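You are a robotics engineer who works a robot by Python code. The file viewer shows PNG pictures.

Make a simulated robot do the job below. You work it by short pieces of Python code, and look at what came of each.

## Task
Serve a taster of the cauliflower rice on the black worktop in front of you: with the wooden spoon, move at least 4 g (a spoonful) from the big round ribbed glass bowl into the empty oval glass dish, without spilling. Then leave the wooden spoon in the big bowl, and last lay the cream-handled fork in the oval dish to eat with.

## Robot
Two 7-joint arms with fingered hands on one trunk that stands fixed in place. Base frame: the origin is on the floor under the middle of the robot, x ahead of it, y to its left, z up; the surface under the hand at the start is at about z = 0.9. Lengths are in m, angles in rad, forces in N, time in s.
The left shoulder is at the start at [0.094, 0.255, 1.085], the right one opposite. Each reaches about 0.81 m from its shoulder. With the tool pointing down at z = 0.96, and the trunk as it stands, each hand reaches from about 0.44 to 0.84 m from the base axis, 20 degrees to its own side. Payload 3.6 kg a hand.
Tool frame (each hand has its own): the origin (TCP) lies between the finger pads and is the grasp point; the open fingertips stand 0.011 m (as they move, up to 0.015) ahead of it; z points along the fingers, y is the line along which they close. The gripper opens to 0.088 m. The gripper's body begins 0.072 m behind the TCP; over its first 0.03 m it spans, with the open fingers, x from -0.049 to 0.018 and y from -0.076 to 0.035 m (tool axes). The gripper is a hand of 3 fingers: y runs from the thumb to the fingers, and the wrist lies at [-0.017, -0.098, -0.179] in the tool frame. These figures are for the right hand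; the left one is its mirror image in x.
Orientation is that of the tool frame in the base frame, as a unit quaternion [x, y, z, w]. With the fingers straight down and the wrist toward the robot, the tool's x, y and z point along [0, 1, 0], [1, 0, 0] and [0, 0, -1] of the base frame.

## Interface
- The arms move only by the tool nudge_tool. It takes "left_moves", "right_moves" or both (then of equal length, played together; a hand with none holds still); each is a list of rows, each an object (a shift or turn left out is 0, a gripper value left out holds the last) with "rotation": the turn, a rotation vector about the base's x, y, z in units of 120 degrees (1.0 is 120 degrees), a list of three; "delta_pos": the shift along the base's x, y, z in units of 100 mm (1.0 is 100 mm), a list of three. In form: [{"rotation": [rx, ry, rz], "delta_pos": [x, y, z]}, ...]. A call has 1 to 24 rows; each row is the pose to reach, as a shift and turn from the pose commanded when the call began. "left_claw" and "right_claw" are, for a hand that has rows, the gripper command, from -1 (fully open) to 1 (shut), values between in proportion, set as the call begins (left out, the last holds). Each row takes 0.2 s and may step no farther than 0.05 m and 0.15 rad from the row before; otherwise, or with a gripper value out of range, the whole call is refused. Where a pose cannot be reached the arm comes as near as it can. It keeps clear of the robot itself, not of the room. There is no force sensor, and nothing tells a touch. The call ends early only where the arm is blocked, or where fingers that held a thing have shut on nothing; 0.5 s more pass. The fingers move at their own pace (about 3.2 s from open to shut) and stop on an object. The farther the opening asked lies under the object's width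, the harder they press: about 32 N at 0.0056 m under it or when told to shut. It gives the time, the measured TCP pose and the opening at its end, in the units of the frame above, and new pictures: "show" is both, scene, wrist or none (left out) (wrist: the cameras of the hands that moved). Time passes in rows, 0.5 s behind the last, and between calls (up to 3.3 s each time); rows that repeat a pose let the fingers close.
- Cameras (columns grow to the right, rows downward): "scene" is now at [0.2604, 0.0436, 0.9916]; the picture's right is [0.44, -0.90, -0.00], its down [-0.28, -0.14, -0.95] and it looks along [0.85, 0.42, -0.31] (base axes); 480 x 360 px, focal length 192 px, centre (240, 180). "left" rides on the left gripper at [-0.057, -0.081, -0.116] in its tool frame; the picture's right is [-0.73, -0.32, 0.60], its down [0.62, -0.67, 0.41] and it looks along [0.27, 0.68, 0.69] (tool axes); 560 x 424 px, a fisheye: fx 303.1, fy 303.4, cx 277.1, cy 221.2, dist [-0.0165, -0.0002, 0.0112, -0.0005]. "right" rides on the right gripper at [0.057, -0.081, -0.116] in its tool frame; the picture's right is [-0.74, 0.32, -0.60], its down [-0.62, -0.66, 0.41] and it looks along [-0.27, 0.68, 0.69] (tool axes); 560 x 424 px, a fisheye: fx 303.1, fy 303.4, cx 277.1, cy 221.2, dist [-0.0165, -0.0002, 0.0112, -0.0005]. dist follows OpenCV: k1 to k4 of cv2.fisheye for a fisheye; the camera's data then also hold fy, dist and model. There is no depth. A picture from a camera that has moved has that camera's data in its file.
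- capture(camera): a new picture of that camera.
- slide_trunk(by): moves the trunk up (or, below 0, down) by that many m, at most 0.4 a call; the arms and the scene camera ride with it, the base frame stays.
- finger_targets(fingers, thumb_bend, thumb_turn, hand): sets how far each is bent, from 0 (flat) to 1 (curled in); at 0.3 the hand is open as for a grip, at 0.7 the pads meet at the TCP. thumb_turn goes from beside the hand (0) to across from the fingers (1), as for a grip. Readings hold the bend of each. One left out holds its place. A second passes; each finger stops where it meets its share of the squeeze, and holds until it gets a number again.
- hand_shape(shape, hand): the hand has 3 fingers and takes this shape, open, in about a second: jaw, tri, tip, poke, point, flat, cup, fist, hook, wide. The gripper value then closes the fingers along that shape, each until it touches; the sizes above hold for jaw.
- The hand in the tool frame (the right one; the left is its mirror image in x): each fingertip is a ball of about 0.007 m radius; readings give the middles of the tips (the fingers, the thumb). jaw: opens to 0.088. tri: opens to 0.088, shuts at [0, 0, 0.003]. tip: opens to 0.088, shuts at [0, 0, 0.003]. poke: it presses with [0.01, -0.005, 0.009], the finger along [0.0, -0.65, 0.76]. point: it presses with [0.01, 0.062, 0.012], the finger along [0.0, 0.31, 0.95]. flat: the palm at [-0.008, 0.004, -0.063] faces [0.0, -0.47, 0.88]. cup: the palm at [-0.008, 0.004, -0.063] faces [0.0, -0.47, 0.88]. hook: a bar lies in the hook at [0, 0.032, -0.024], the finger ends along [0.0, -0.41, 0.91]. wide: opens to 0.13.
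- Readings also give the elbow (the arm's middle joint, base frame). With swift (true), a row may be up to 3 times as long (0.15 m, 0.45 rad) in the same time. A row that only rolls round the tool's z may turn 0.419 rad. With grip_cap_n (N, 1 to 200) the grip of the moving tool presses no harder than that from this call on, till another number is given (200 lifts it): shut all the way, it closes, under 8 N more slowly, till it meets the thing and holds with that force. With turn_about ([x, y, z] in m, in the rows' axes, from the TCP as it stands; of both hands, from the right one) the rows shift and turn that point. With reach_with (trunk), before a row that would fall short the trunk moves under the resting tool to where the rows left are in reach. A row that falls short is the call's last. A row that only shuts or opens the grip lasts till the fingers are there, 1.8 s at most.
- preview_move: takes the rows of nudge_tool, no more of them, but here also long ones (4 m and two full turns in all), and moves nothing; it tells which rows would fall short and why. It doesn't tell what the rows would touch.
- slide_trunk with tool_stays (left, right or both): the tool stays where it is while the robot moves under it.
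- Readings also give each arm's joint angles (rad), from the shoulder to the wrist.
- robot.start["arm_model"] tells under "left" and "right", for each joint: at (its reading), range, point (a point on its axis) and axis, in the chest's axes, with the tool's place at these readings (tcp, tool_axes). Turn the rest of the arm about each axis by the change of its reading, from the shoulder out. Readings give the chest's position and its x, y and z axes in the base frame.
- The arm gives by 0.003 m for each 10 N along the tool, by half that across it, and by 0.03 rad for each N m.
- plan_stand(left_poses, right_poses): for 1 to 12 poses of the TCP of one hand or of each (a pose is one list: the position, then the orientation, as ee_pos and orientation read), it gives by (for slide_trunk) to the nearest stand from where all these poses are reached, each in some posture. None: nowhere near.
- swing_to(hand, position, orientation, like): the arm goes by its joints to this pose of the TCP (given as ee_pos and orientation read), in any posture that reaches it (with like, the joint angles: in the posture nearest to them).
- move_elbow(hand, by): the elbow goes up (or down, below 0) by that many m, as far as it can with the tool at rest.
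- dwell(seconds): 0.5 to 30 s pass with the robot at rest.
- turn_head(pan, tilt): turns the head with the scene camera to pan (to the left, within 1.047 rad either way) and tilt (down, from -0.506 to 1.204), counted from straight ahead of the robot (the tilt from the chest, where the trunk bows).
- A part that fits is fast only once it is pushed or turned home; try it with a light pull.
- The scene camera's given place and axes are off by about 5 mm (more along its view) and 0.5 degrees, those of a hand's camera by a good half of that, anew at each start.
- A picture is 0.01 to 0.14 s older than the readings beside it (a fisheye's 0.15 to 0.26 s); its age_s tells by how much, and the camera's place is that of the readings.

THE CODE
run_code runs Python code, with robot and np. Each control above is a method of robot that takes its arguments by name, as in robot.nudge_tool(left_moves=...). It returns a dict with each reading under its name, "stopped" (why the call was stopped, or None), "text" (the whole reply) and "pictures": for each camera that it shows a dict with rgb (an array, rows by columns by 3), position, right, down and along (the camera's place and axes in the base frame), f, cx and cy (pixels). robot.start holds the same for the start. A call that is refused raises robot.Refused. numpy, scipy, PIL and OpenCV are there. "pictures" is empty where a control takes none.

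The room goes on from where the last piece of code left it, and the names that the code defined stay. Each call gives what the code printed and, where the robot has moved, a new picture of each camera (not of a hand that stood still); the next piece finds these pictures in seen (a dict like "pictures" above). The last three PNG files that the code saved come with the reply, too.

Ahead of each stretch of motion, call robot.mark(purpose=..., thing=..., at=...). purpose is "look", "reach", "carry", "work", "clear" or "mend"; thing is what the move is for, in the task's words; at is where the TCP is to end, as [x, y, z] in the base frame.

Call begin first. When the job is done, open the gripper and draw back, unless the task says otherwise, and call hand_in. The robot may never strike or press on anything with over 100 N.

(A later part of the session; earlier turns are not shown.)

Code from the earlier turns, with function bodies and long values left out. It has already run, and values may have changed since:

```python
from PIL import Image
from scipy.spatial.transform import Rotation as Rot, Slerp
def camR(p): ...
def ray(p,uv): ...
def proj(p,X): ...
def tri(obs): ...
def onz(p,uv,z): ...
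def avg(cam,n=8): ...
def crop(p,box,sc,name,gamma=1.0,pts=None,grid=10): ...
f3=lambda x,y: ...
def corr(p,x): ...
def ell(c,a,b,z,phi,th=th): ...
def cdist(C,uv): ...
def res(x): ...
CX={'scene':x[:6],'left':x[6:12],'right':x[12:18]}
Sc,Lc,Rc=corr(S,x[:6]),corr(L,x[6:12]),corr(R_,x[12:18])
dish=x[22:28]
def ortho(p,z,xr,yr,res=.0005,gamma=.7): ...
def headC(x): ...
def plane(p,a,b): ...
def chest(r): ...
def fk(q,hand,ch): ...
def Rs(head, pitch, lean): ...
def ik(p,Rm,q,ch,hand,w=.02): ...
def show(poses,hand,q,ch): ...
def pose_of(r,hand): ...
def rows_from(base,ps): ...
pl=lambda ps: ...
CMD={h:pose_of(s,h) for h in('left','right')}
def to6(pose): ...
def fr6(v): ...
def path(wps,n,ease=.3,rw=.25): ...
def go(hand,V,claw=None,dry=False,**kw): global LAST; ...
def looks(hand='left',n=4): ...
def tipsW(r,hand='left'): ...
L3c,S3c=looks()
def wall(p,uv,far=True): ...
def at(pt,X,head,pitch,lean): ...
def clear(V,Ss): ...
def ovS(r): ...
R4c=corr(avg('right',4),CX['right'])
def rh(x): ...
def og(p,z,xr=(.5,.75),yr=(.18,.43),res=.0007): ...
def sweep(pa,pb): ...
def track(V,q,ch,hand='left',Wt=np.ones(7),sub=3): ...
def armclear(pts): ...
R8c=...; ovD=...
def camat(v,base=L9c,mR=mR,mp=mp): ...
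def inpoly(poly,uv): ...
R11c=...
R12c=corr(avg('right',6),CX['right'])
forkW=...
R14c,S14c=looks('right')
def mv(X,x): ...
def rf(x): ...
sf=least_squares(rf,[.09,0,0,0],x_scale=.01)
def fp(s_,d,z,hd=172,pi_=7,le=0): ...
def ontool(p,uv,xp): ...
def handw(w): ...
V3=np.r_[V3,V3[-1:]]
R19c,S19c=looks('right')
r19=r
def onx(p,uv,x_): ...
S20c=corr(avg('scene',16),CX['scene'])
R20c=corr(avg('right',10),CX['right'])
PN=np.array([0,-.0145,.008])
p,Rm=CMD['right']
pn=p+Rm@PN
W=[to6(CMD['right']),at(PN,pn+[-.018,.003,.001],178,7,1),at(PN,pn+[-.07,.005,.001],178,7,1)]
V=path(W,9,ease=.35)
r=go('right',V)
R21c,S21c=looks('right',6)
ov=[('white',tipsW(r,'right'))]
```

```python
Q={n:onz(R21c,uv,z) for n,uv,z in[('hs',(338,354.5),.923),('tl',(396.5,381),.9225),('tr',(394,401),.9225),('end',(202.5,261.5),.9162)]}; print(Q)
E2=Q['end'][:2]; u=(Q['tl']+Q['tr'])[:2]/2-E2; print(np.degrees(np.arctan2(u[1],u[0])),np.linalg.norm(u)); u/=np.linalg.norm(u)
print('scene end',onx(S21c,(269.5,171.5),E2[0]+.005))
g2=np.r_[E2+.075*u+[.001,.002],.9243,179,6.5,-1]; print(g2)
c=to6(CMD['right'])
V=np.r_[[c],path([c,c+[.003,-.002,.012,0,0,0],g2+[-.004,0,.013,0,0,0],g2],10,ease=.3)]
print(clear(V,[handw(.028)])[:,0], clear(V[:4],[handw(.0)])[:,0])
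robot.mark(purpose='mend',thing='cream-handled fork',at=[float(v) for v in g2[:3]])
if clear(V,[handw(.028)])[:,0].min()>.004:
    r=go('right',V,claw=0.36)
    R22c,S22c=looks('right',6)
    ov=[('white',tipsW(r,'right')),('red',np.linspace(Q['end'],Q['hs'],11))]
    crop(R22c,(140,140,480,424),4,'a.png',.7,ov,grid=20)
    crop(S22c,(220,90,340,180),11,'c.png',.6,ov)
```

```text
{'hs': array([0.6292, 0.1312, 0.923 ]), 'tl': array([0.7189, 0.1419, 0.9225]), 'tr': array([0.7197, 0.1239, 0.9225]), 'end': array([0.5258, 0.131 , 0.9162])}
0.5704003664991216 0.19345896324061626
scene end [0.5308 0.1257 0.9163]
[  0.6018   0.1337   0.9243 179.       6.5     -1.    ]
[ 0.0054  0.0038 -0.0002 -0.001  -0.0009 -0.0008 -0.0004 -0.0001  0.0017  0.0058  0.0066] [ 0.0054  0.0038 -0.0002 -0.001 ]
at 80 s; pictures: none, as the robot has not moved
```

```python
g2=np.array([.6015,.1318,.9243,179,6.5,0])
V=np.r_[[c,c+[0,0,.0005,0,0,0]],path([c+[0,0,.0005,0,0,0],c+[.001,-.009,.003,0,0,0]],5,ease=.1),path([c+[.001,-.009,.003,0,0,0],g2+[-.025,0,.004,-.5,.3,.6],g2+[-.005,0,.003,0,0,0],g2],7,ease=.3)]
cl=[clear([v],[handw(min(.03,.0275*.2*i-.02))])[0,0] for i,v in enumerate(V)]; print(np.round(cl,4))
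if min(cl)>.004:
    r=go('right',V,claw=0.3)
    R22c,S22c=looks('right',6)
    ov=[('white',tipsW(r,'right')),('red',np.linspace(Q['end'],Q['hs'],11))]
    crop(R22c,(140,140,480,424),4,'a.png',.7,ov,grid=20)
    crop(S22c,(220,90,340,180),11,'c.png',.6,ov)
```

```text
[0.0054 0.0052 0.0059 0.0067 0.0077 0.0088 0.0097 0.0097 0.0097 0.009  0.0082 0.0079 0.0085 0.0088]
14 rows, step 0.0076 0.007 every row is in reach
stopped None t 86.8 
 cmd [  0.6015   0.1318   0.9243 179.       6.5     -0.    ] 
 got [  0.6012   0.1302   0.9249 178.9569   6.4217   0.1733] 
 w 0.0291 [[0.0097, 0.0234, 0.0039], [-0.0104, 0.0232, 0.0035], [0.0003, -0.0228, 0.0034]] q [1.74, -0.131, -1.417, 0.819, 1.758, -1.084, -0.714] elbow [0.3969, -0.1849, 1.0815] chest [0.077, 0.0017, 1.09]
at 87 s; pictures: scene, right, a.png, c.png
```

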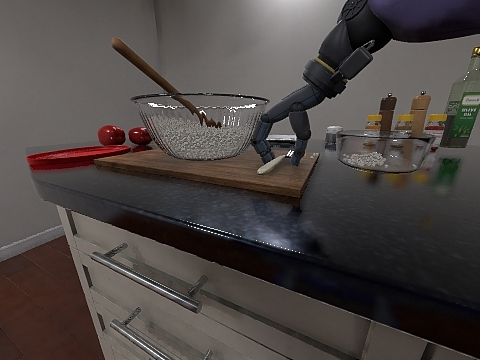

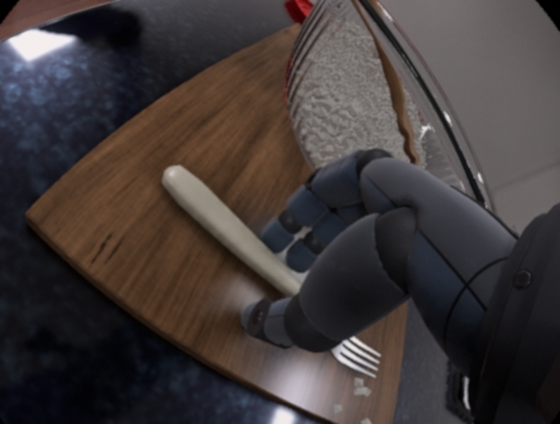

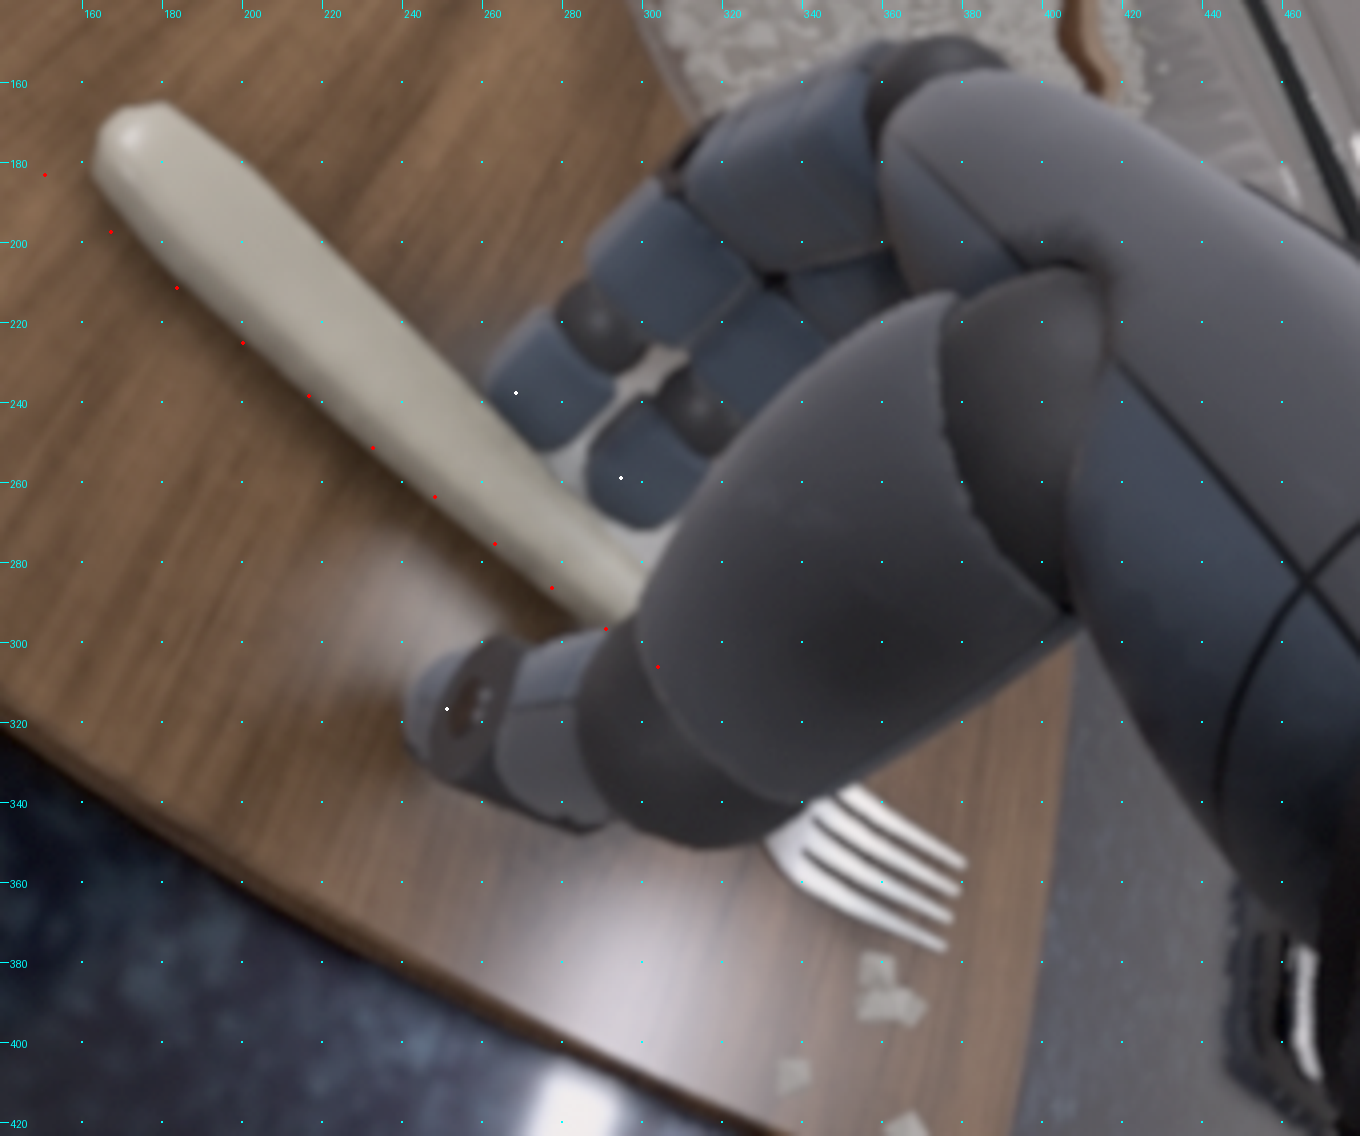

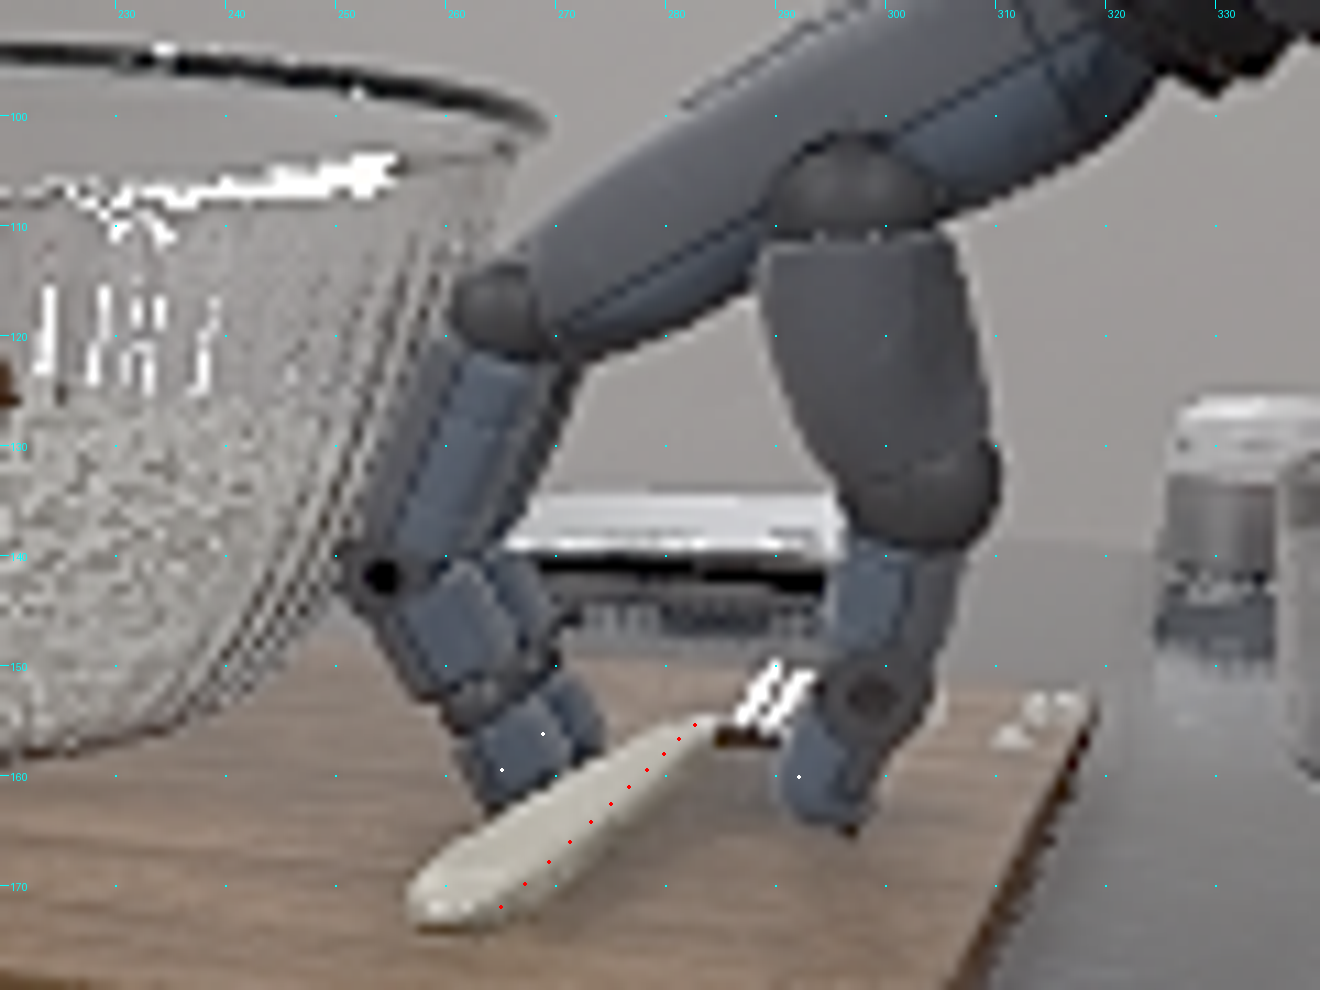

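```python
c=to6(CMD['right']); g3=c+[.001,.003,-.0005,-1.2,-.3,0]
robot.mark(purpose='reach',thing='cream-handled fork',at=[float(v) for v in g3[:3]])
r=go('right',[(c+g3)/2,g3,g3,g3,g3],claw=1.0,grip_cap_n=20)
R23c,S23c=looks('right',6); r23=r
ov=[('white',tipsW(r,'right'))]
crop(R23c,(140,140,480,424),4,'a.png',.7,ov,grid=20)
crop(S23c,(245,125,325,180),16,'c.png',.6,ov)
```

```text
5 rows, step 0.0016 0.011 every row is in reach
stopped None t 88.4 
 cmd [  0.6025   0.1348   0.9238 177.8      6.2     -0.    ] 
 got [  0.5997   0.1337   0.9254 178.1599   5.9578   0.0958] 
 w 0.0084 [[0.0099, 0.011, 0.0042], [-0.0102, 0.0115, 0.0038], [-0.0004, -0.0155, 0.0018]] q [1.742, -0.147, -1.417, 0.799, 1.758, -1.084, -0.698] elbow [0.3986, -0.1811, 1.0834] chest [0.0769, 0.0019, 1.09]
at 88 s; pictures: scene, right, a.png, c.png
```

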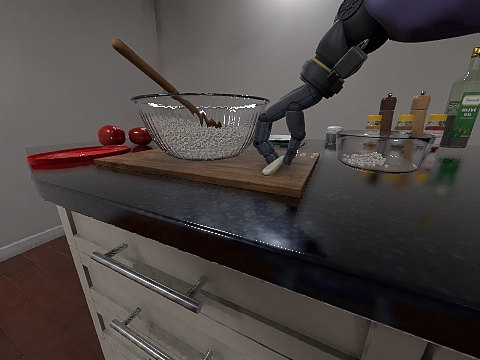

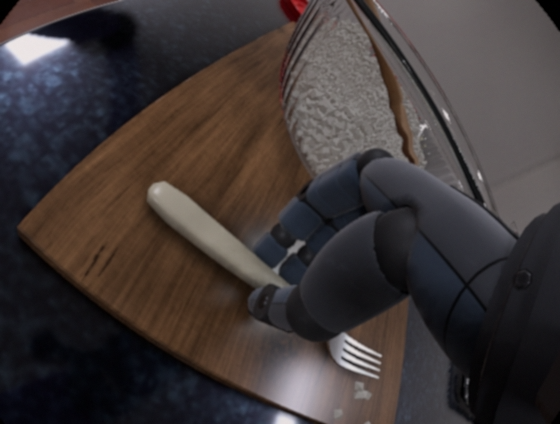

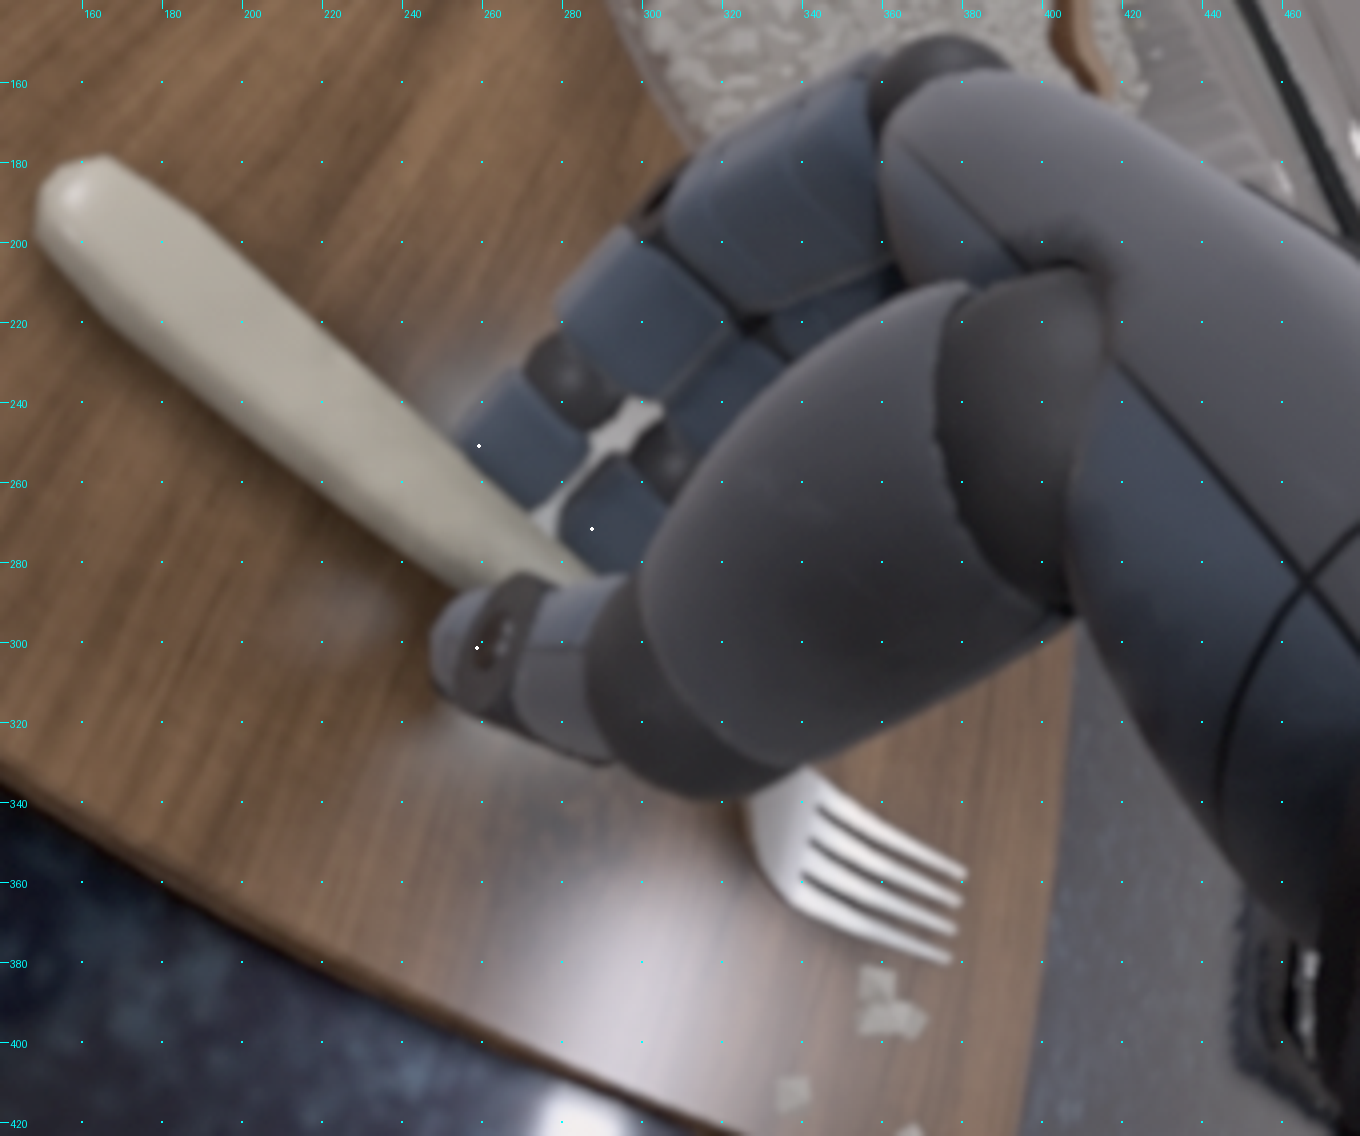

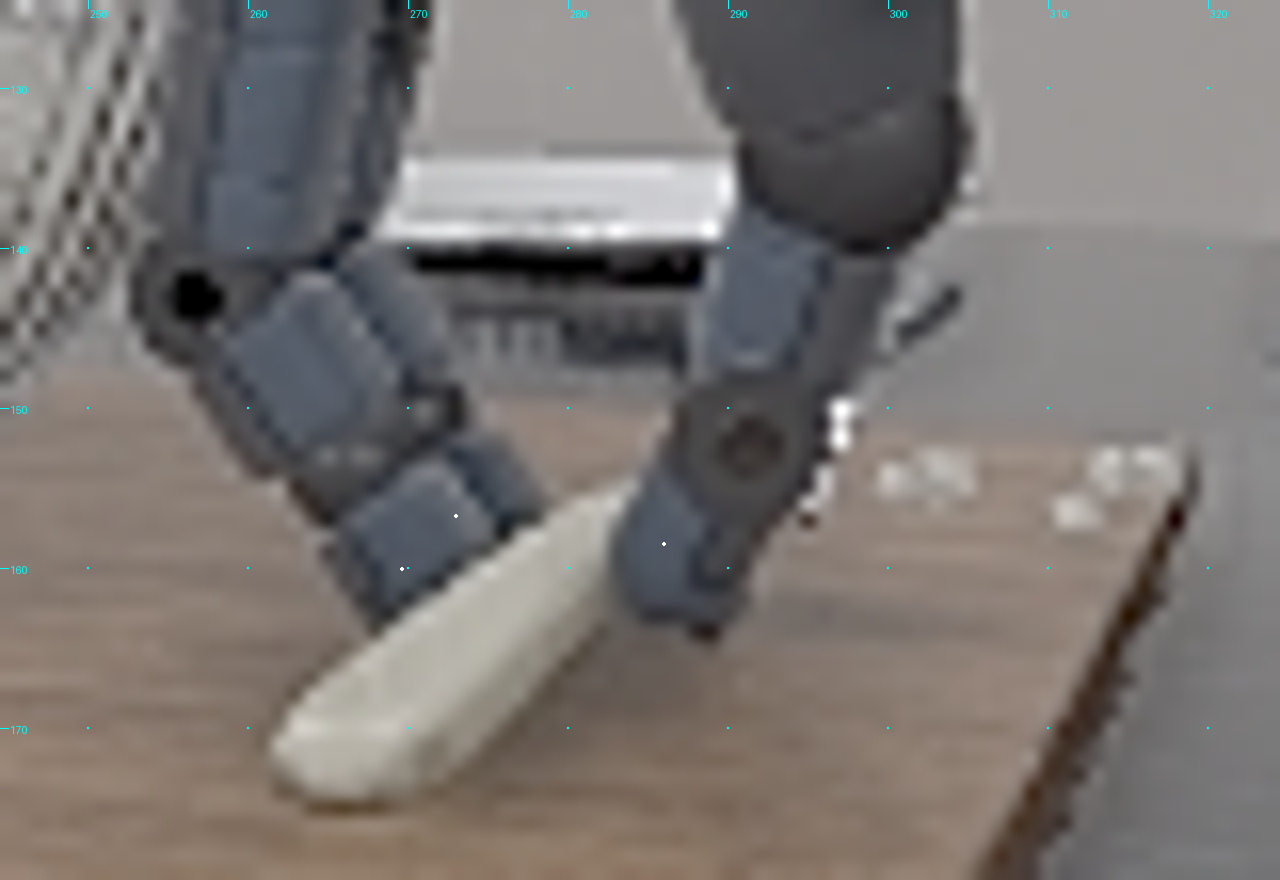

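```python
Q={n:onz(R23c,uv,z) for n,uv,z in[('tl',(381,358.5),.9225),('tr',(377,379.5),.9225),('end',(153.5,184.5),.9162)]}; print(Q)
E3=Q['end']; u=(Q['tl']+Q['tr'])[:2]/2-E3[:2]; a3=np.arctan2(u[1],u[0]); print(np.degrees(a3),np.linalg.norm(u))
fw=(Rot.from_euler('z',a3+np.radians(6.8)).as_matrix()@(forkW[:,:3]-[.4935,.1445,.9162]).T).T+E3
pF,RF=fr6([.6008,.1335,.9252,178,6.1,.1])
forkS=np.c_[(fw-pF)@RF,forkW[:,3]]; FE=(E3-pF)@RF; print(FE,forkS[-2:])
c=to6(CMD['right']); ch=chest(LAST); ch=(np.array([.0787,.001,1.0885]),ch[1])
for hd,pi_,le in[(168,13,4),(166,13,5),(165,12,7),(164,12,5),(163,11,6)]:
    a_=np.radians(hd-178)+a3; d=np.array([np.cos(a_),np.sin(a_)]); put=at(FE,np.r_[dish[:2]-.0925*d,.914],hd,pi_,le)
    up=put+[-.008,0,.062,0,0,0]
    VP=path([c,c+[-.002,-.018,.018,-1,.5,1],c+[.015,-.06,.065,-5,3,3],up],18,ease=.3); VD=path([up,put],8,ease=.45)
    o=track(np.r_[VP,VD],LAST['right_joint angles'],ch,'right'); print(put,o[-1][0],max(np.linalg.norm(k[2][5]-k[2][1]) for k in o),'\n',clear(VP,[forkS,handw(.01)]).min(0),clear(VD,[forkS,handw(.028)]).min(0),'tines',fr6(put)[0]+fr6(put)[1]@forkS[-1,:3])
    print(robot.preview_move(right_moves=rows_from(CMD['right'],[fr6(v) for v in np.r_[VP,VD[1::2]]]))['text'].split('\n')[0])
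```

```text
{'tl': array([0.7195, 0.138 , 0.9225]), 'tr': array([0.7188, 0.1207, 0.9225]), 'end': array([0.5269, 0.1357, 0.9162])}
-1.8952628766893742 0.19240971137780177
[ 0.0745 -0.0004  0.0011] [[-0.1177  0.0088  0.0163  0.001 ]
 [-0.1179 -0.0093  0.0163  0.001 ]]
[  0.7302  -0.0286   0.9318 168.      13.       4.    ] [ 1.7584 -0.0964 -1.2786  0.2361  1.846  -1.1236 -1.2374] 0.6027889112923474 
 [0.0654 0.0103 0.9102 0.0089 0.0192 0.9134] [0.1847 0.0025 0.9085 0.1571 0.0164 0.9185] tines [ 0.8446 -0.0612  0.9419]
every row is in reach
[  0.7303  -0.0279   0.9319 166.      13.       5.    ] [ 1.7388 -0.0301 -1.2921  0.3787  1.8223 -1.0758 -1.1337] 0.600278482572021 
 [0.0654 0.0101 0.9102 0.0089 0.0191 0.9134] [0.182  0.0014 0.9085 0.157  0.0163 0.9181] tines [ 0.8437 -0.0643  0.9418]
every row is in reach
[  0.7307  -0.0277   0.9306 165.      12.       7.    ] [ 1.7251 -0.0136 -1.2748  0.3964  1.8367 -1.0629 -1.1275] 0.5997644276284672 
 [0.0654 0.0098 0.9102 0.0089 0.018  0.9135] [ 0.1806 -0.      0.9084  0.1581  0.0174  0.9162] tines [ 0.8437 -0.0655  0.9382]
every row is in reach
[  0.7308  -0.0273   0.9306 164.      12.       5.    ] [ 1.7386 -0.0323 -1.2996  0.3786  1.8157 -1.0664 -1.0893] 0.600280282239049 
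 [0.0654 0.0097 0.9102 0.0089 0.0181 0.9135] [ 0.1793 -0.0006  0.9084  0.1569  0.0159  0.9168] tines [ 0.8429 -0.0676  0.9384]
every row is in reach
[  0.7312  -0.0271   0.9293 163.      11.       6.    ] [ 1.7333 -0.0328 -1.2899  0.3686  1.8255 -1.0626 -1.0847] 0.6005495073607902 
 [0.0654 0.0095 0.9102 0.0089 0.0171 0.9135] [ 0.1779 -0.0018  0.9083  0.1576  0.0164  0.9152] tines [ 0.8428 -0.0691  0.9349]
every row is in reach
at 92 s; pictures: scene
```

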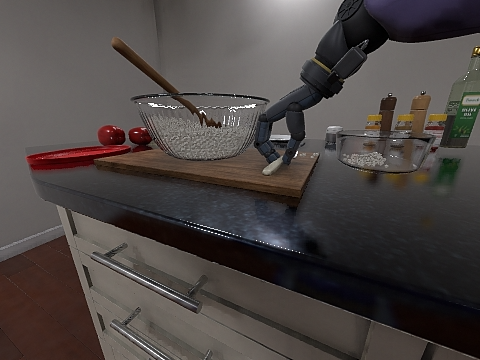

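```python
hd,pi_,le=168,13.5,6
a_=np.radians(hd-178)+a3; d=np.array([np.cos(a_),np.sin(a_)]); put=at(FE,np.r_[dish[:2]-.0925*d+[0,.003],.914],hd,pi_,le)
up=put+[-.008,0,.064,0,0,0]
VP=path([c,c+[-.002,-.018,.018,-1,.5,1],c+[.015,-.06,.07,-5,3,3],up],18,ease=.3); print(clear(VP,[forkS,handw(.01)]).min(0))
robot.mark(purpose='carry',thing='cream-handled fork',at=[float(v) for v in put[:3]])
r=go('right',VP)
R24c,S24c=looks('right',6); L24c=corr(avg('left',4),CX['left'])
def ovF(r):
    tp,tR=pose_of(r,'right'); return [('red',tp+np.r_[forkS[:,:3],[FE]]@tR.T),('white',tipsW(r,'right')),('yellow',ell(dish[:2],.0965,.068,.906,0)[::20])]+ovD
crop(R24c,(100,120,480,424),4,'a.png',.55,ovF(r),grid=20)
crop(S24c,(300,60,460,190),8,'c.png',.6,ovF(r))
crop(L24c,(290,50,440,180),8,'b.png',.6,ovF(r),grid=20)
```

```text
[0.0654 0.0121 0.9102 0.0089 0.022  0.9134]
18 rows, step 0.0189 0.023 every row is in reach
stopped None t 96.7 
 cmd [  0.722   -0.0256   0.9965 168.      13.5      6.    ] 
 got [  0.7199  -0.027    0.9959 168.2135  13.5214   5.6959] 
 w 0.0057 [[0.0099, 0.0089, 0.0035], [-0.0098, 0.0086, 0.0032], [-0.0014, -0.0123, 0.002]] q [1.833, 0.061, -1.29, 0.564, 1.829, -1.148, -1.023] elbow [0.4024, -0.2468, 1.1146] chest [0.0791, 0.0008, 1.0876]
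at 97 s; pictures: scene, right, a.png, c.png, b.png
```

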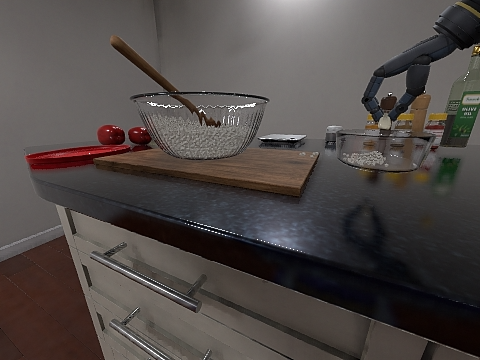

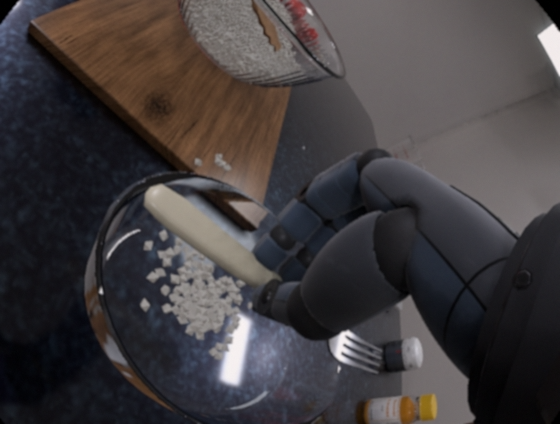

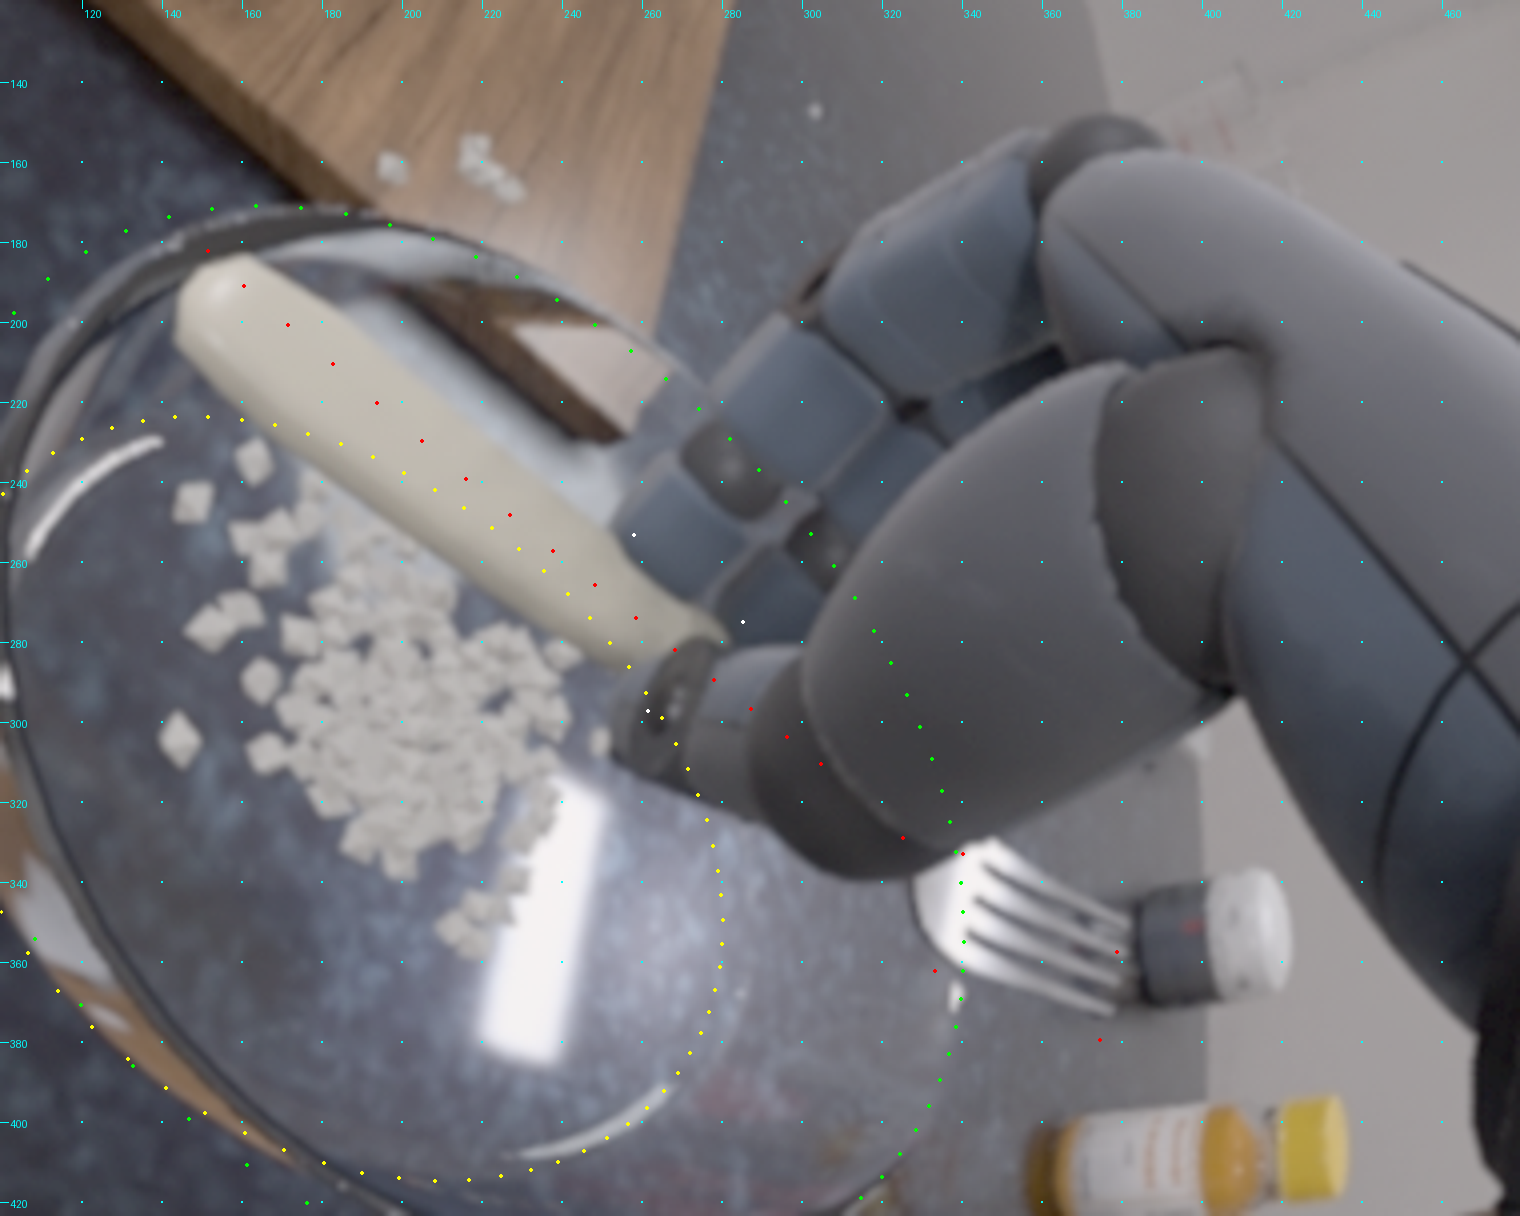

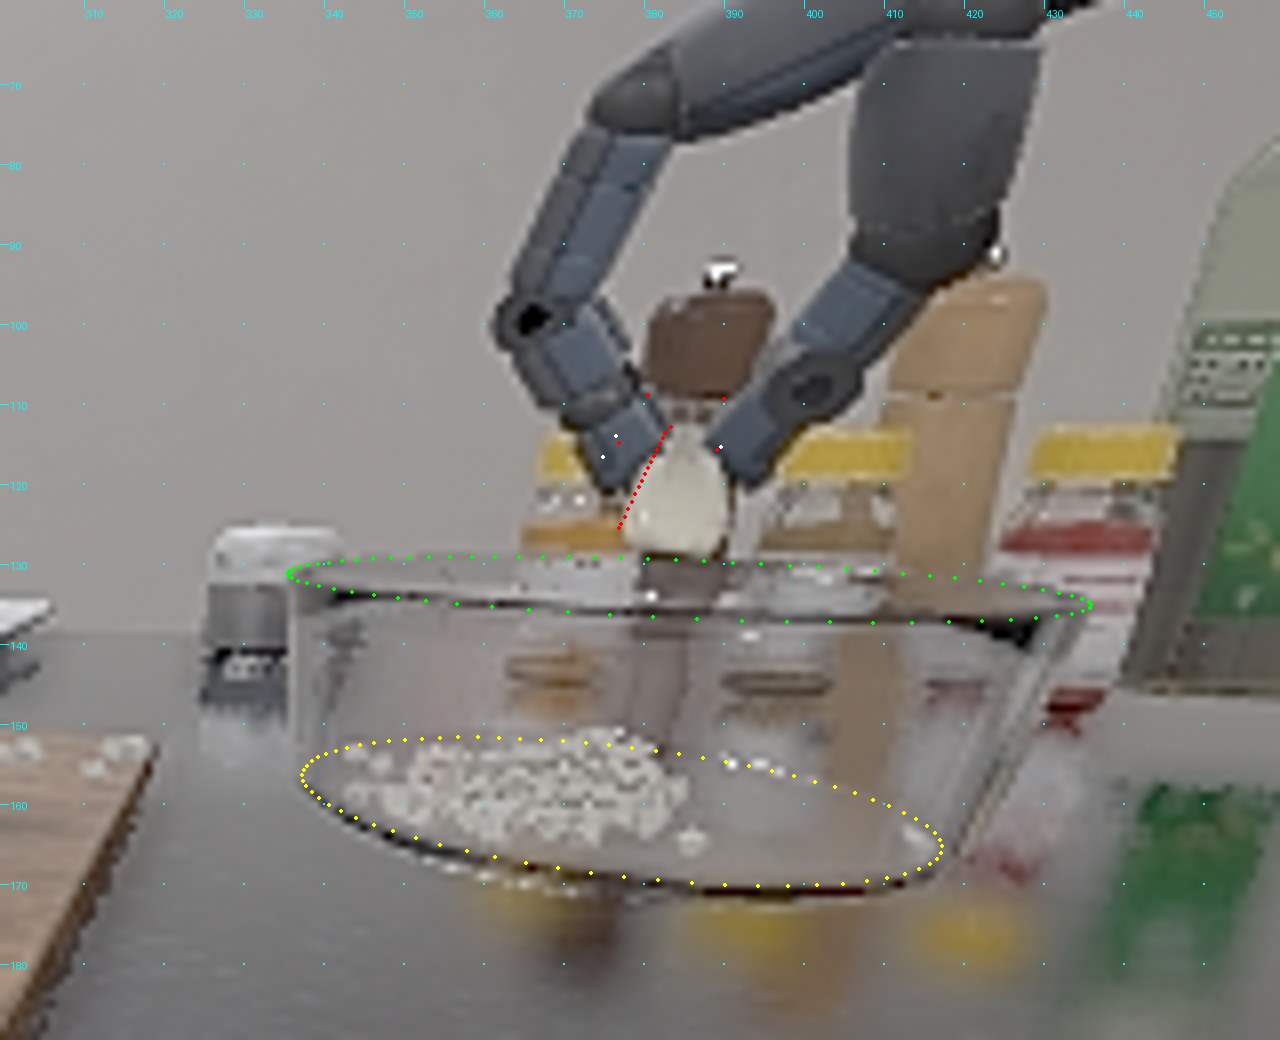

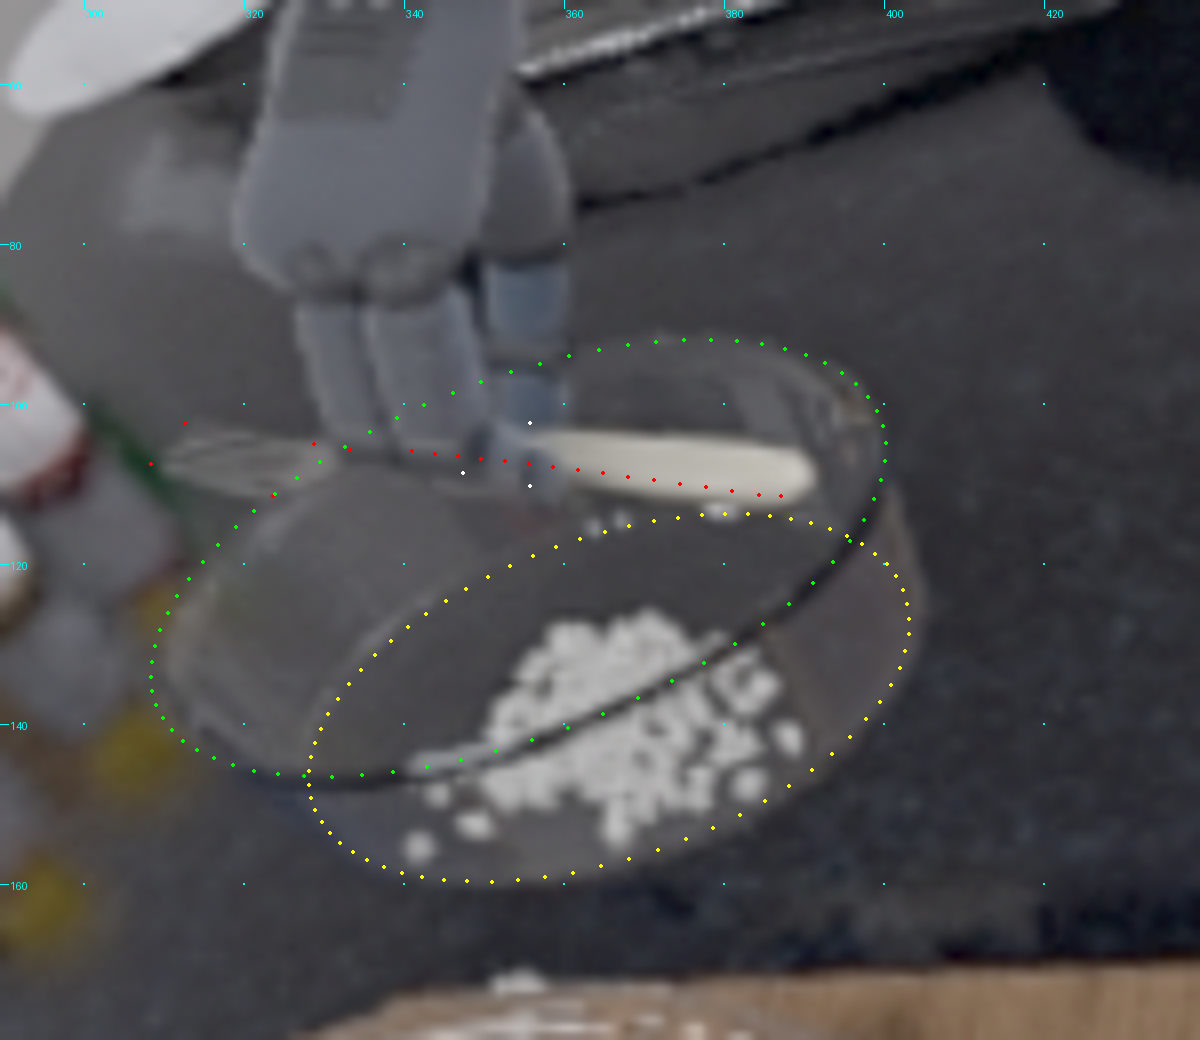

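```python
print('speck',onz(R24c,(303,147),.903))
put2=put+[.0015,.001,-.0015,-.8,-.5,0]
r=go('right',path([to6(CMD['right']),put2],9,ease=.45))
R25c,S25c=looks('right',6); L25c=corr(avg('left',4),CX['left'])
crop(R25c,(60,100,480,424),3,'a.png',.55,ovF(r),grid=20)
crop(S25c,(300,60,460,190),8,'c.png',.6,ovD)
crop(L25c,(290,50,440,180),8,'b.png',.6,ovD,grid=20)
```

```text
speck [0.8396 0.297  0.903 ]
9 rows, step 0.0109 0.003 every row is in reach
stopped None t 99.0 
 cmd [  0.7315  -0.0246   0.931  167.2     13.       6.    ] 
 got [  0.7308  -0.0284   0.9313 167.1655  13.0921   6.0045] 
 w 0.0024 [[0.0097, 0.0077, 0.0036], [-0.0097, 0.008, 0.0041], [-0.0007, -0.0114, 0.0036]] q [1.724, 0.023, -1.265, 0.48, 1.799, -1.075, -1.11] elbow [0.4054, -0.236, 1.0823] chest [0.0793, 0.0009, 1.0876]
at 99 s; pictures: scene, right, a.png, c.png, b.png
```

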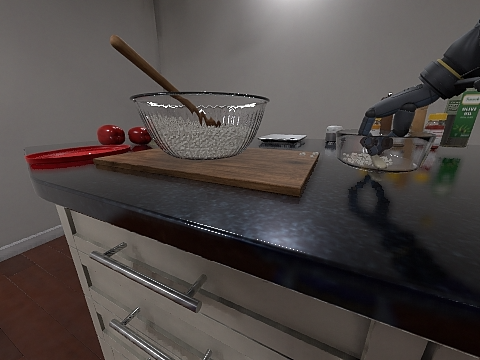

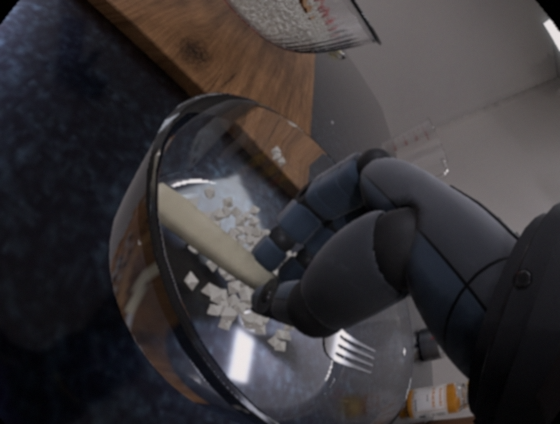

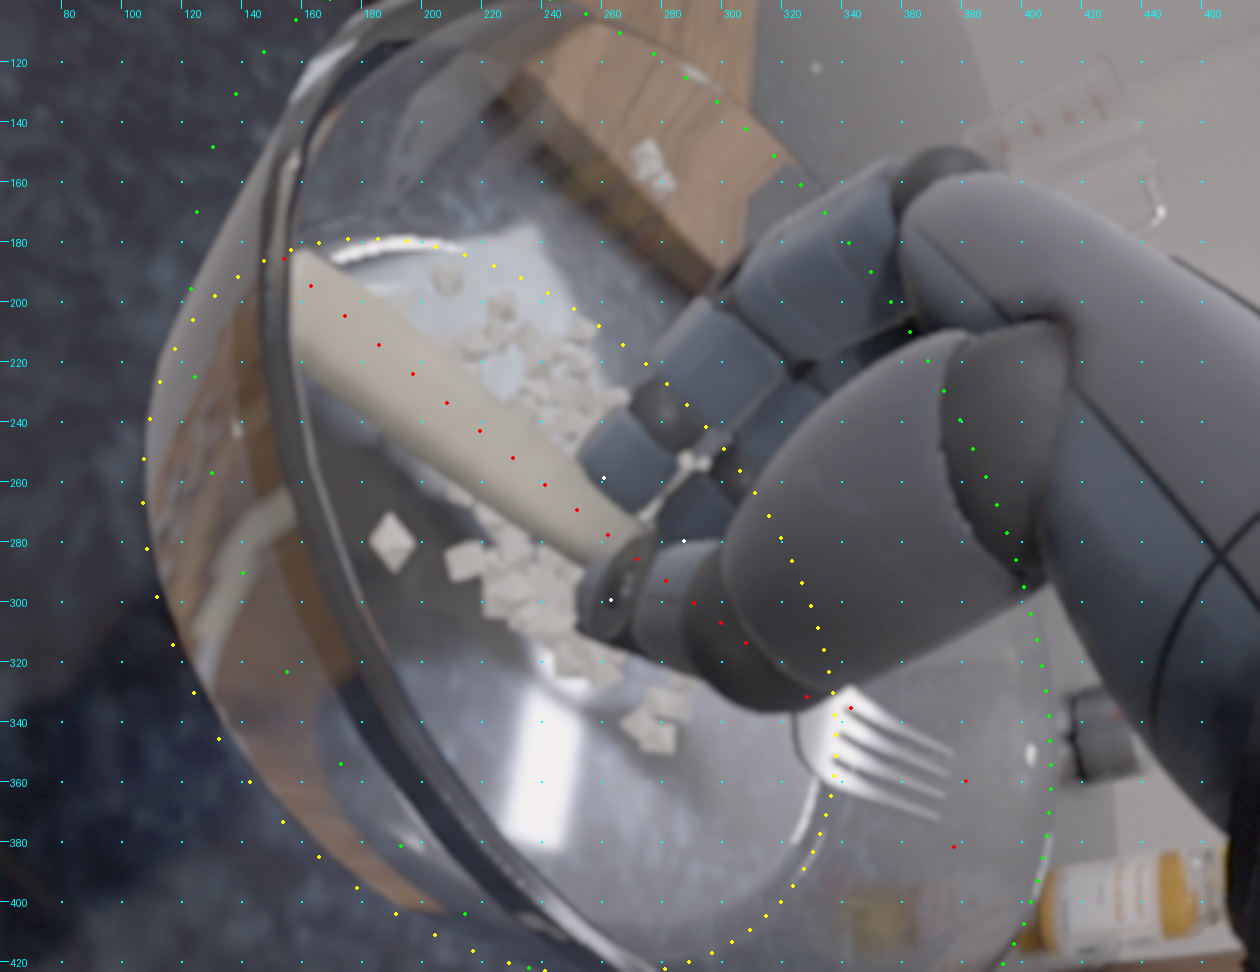

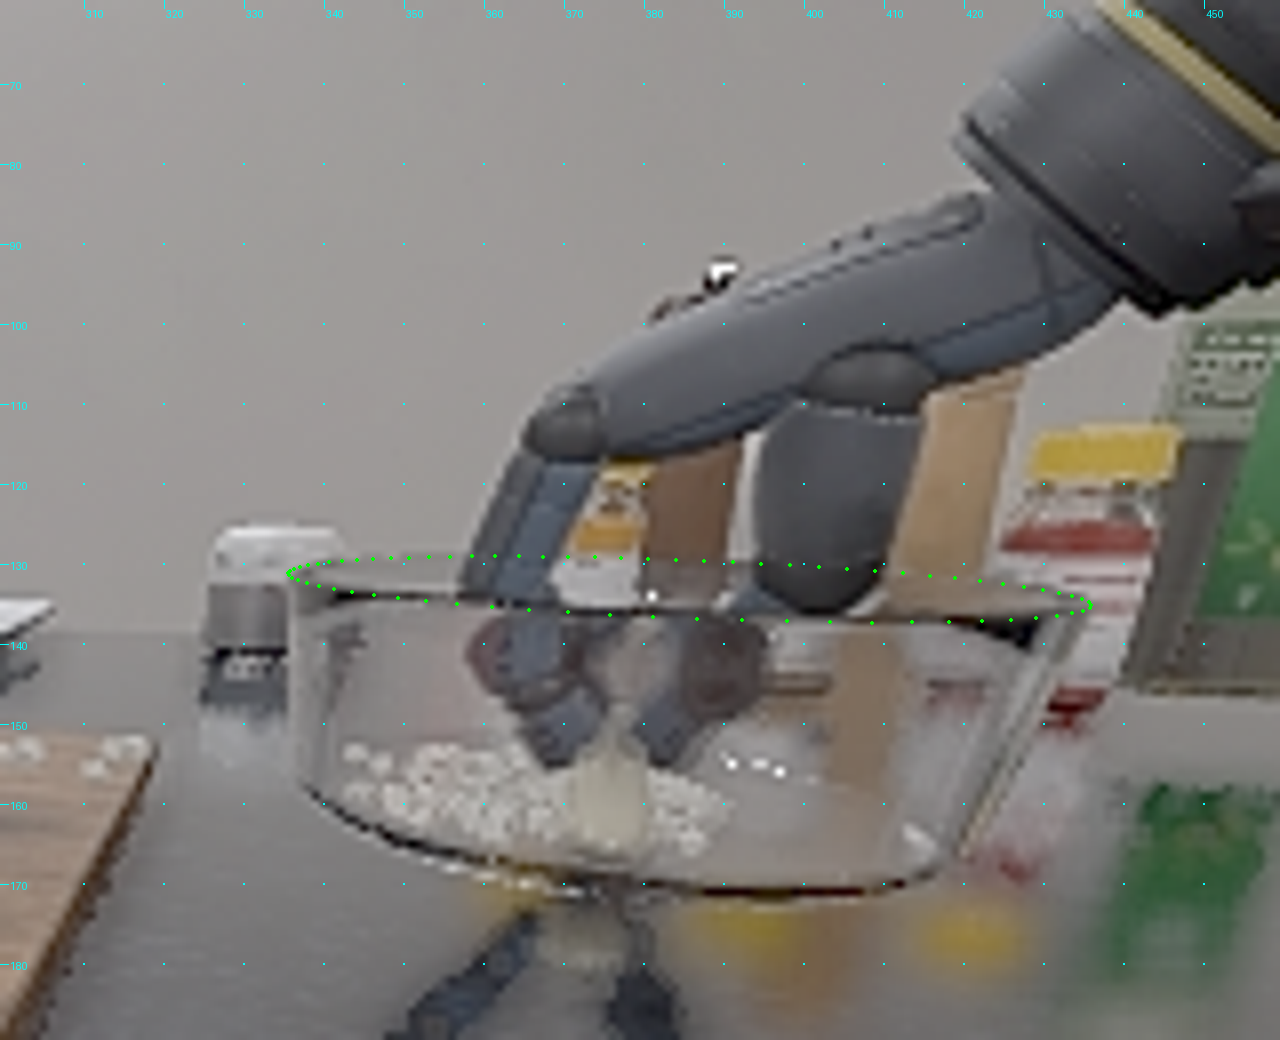

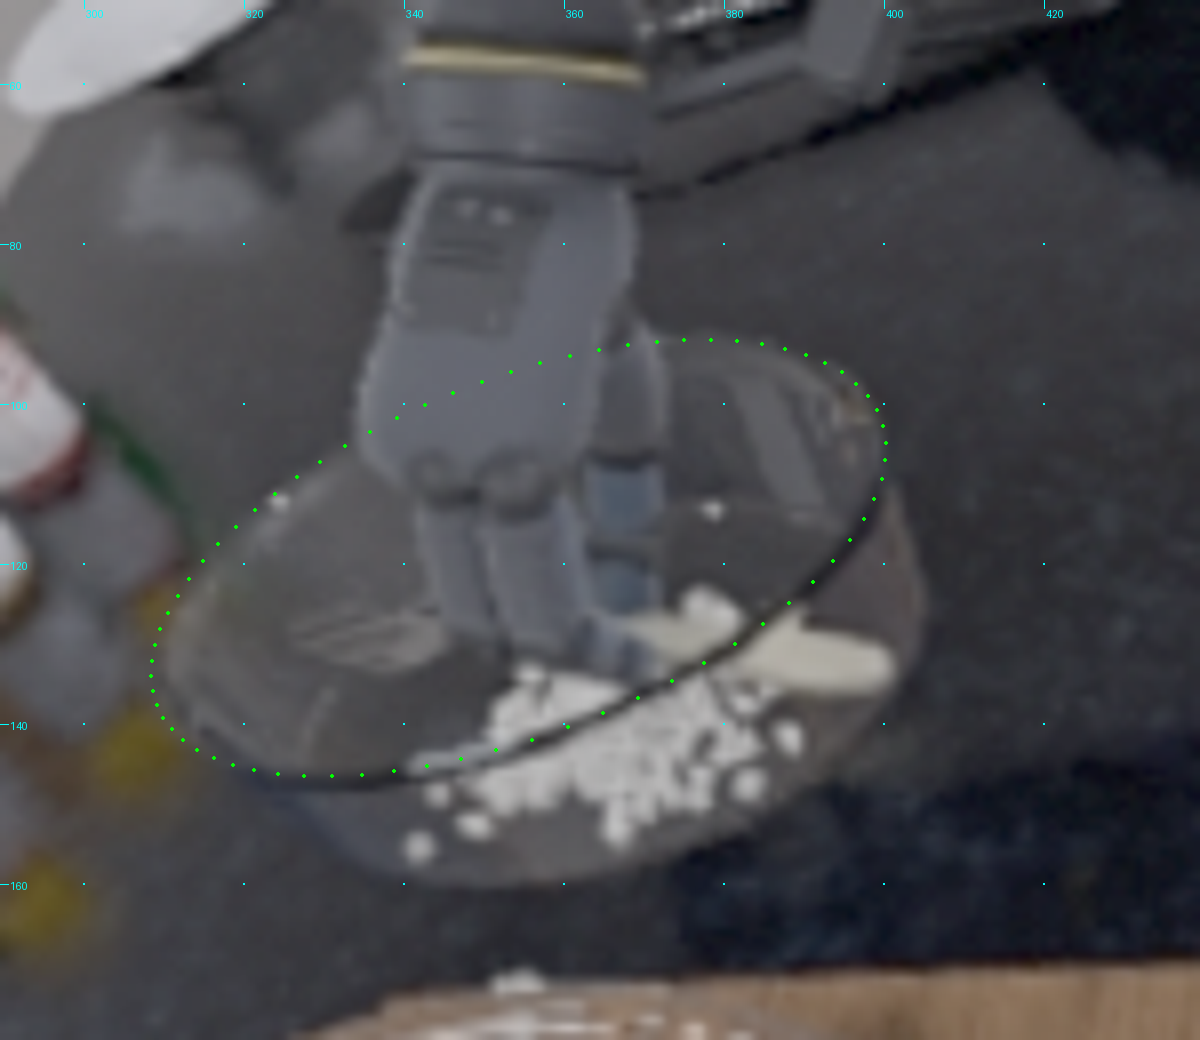

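```python
c=to6(CMD['right']); end=np.array([.60,-.12,1.12,135,5,10])
robot.mark(purpose='clear',thing='cream-handled fork',at=[float(v) for v in end[:3]])
V=np.r_[[c]*5,path([c,c+[-.012,-.004,.075,-2,-1,0]],7,ease=.4)]
r=go('right',V,claw=0.25)
R26c,S26c=looks('right',6); L26c=corr(avg('left',4),CX['left'])
crop(R26c,(60,100,480,424),3,'a.png',.55,None,grid=20)
crop(S26c,(300,60,460,190),8,'c.png',.6,ovD)
sp=np.array([[0.8396,0.297,0.903]]); o=Image.new('RGB',(1500,300))
for i,p in enumerate((Rc,R4c,R8c,R11c,R12c)):
    u,v=proj(p,sp)[0].astype(int); o.paste(Image.fromarray(p['rgb']).crop((u-25,v-25,u+25,v+25)).resize((300,300),Image.BICUBIC),(300*i,0))
o.save('b.png')
```

```text
12 rows, step 0.0153 0.008 every row is in reach
stopped None t 102.9 
 cmd [  0.7195  -0.0286   1.006  165.2     12.       6.    ] 
 got [  0.7174  -0.0307   1.0062 165.1476  11.8415   6.079 ] 
 w 0.032 [[0.0098, 0.0248, 0.0035], [-0.01, 0.0231, 0.0037], [0.0004, -0.0248, 0.0021]] q [1.852, 0.086, -1.316, 0.607, 1.838, -1.138, -0.93] elbow [0.4049, -0.2536, 1.1186] chest [0.079, 0.0008, 1.088]
at 103 s; pictures: scene, right, a.png, c.png, b.png
```

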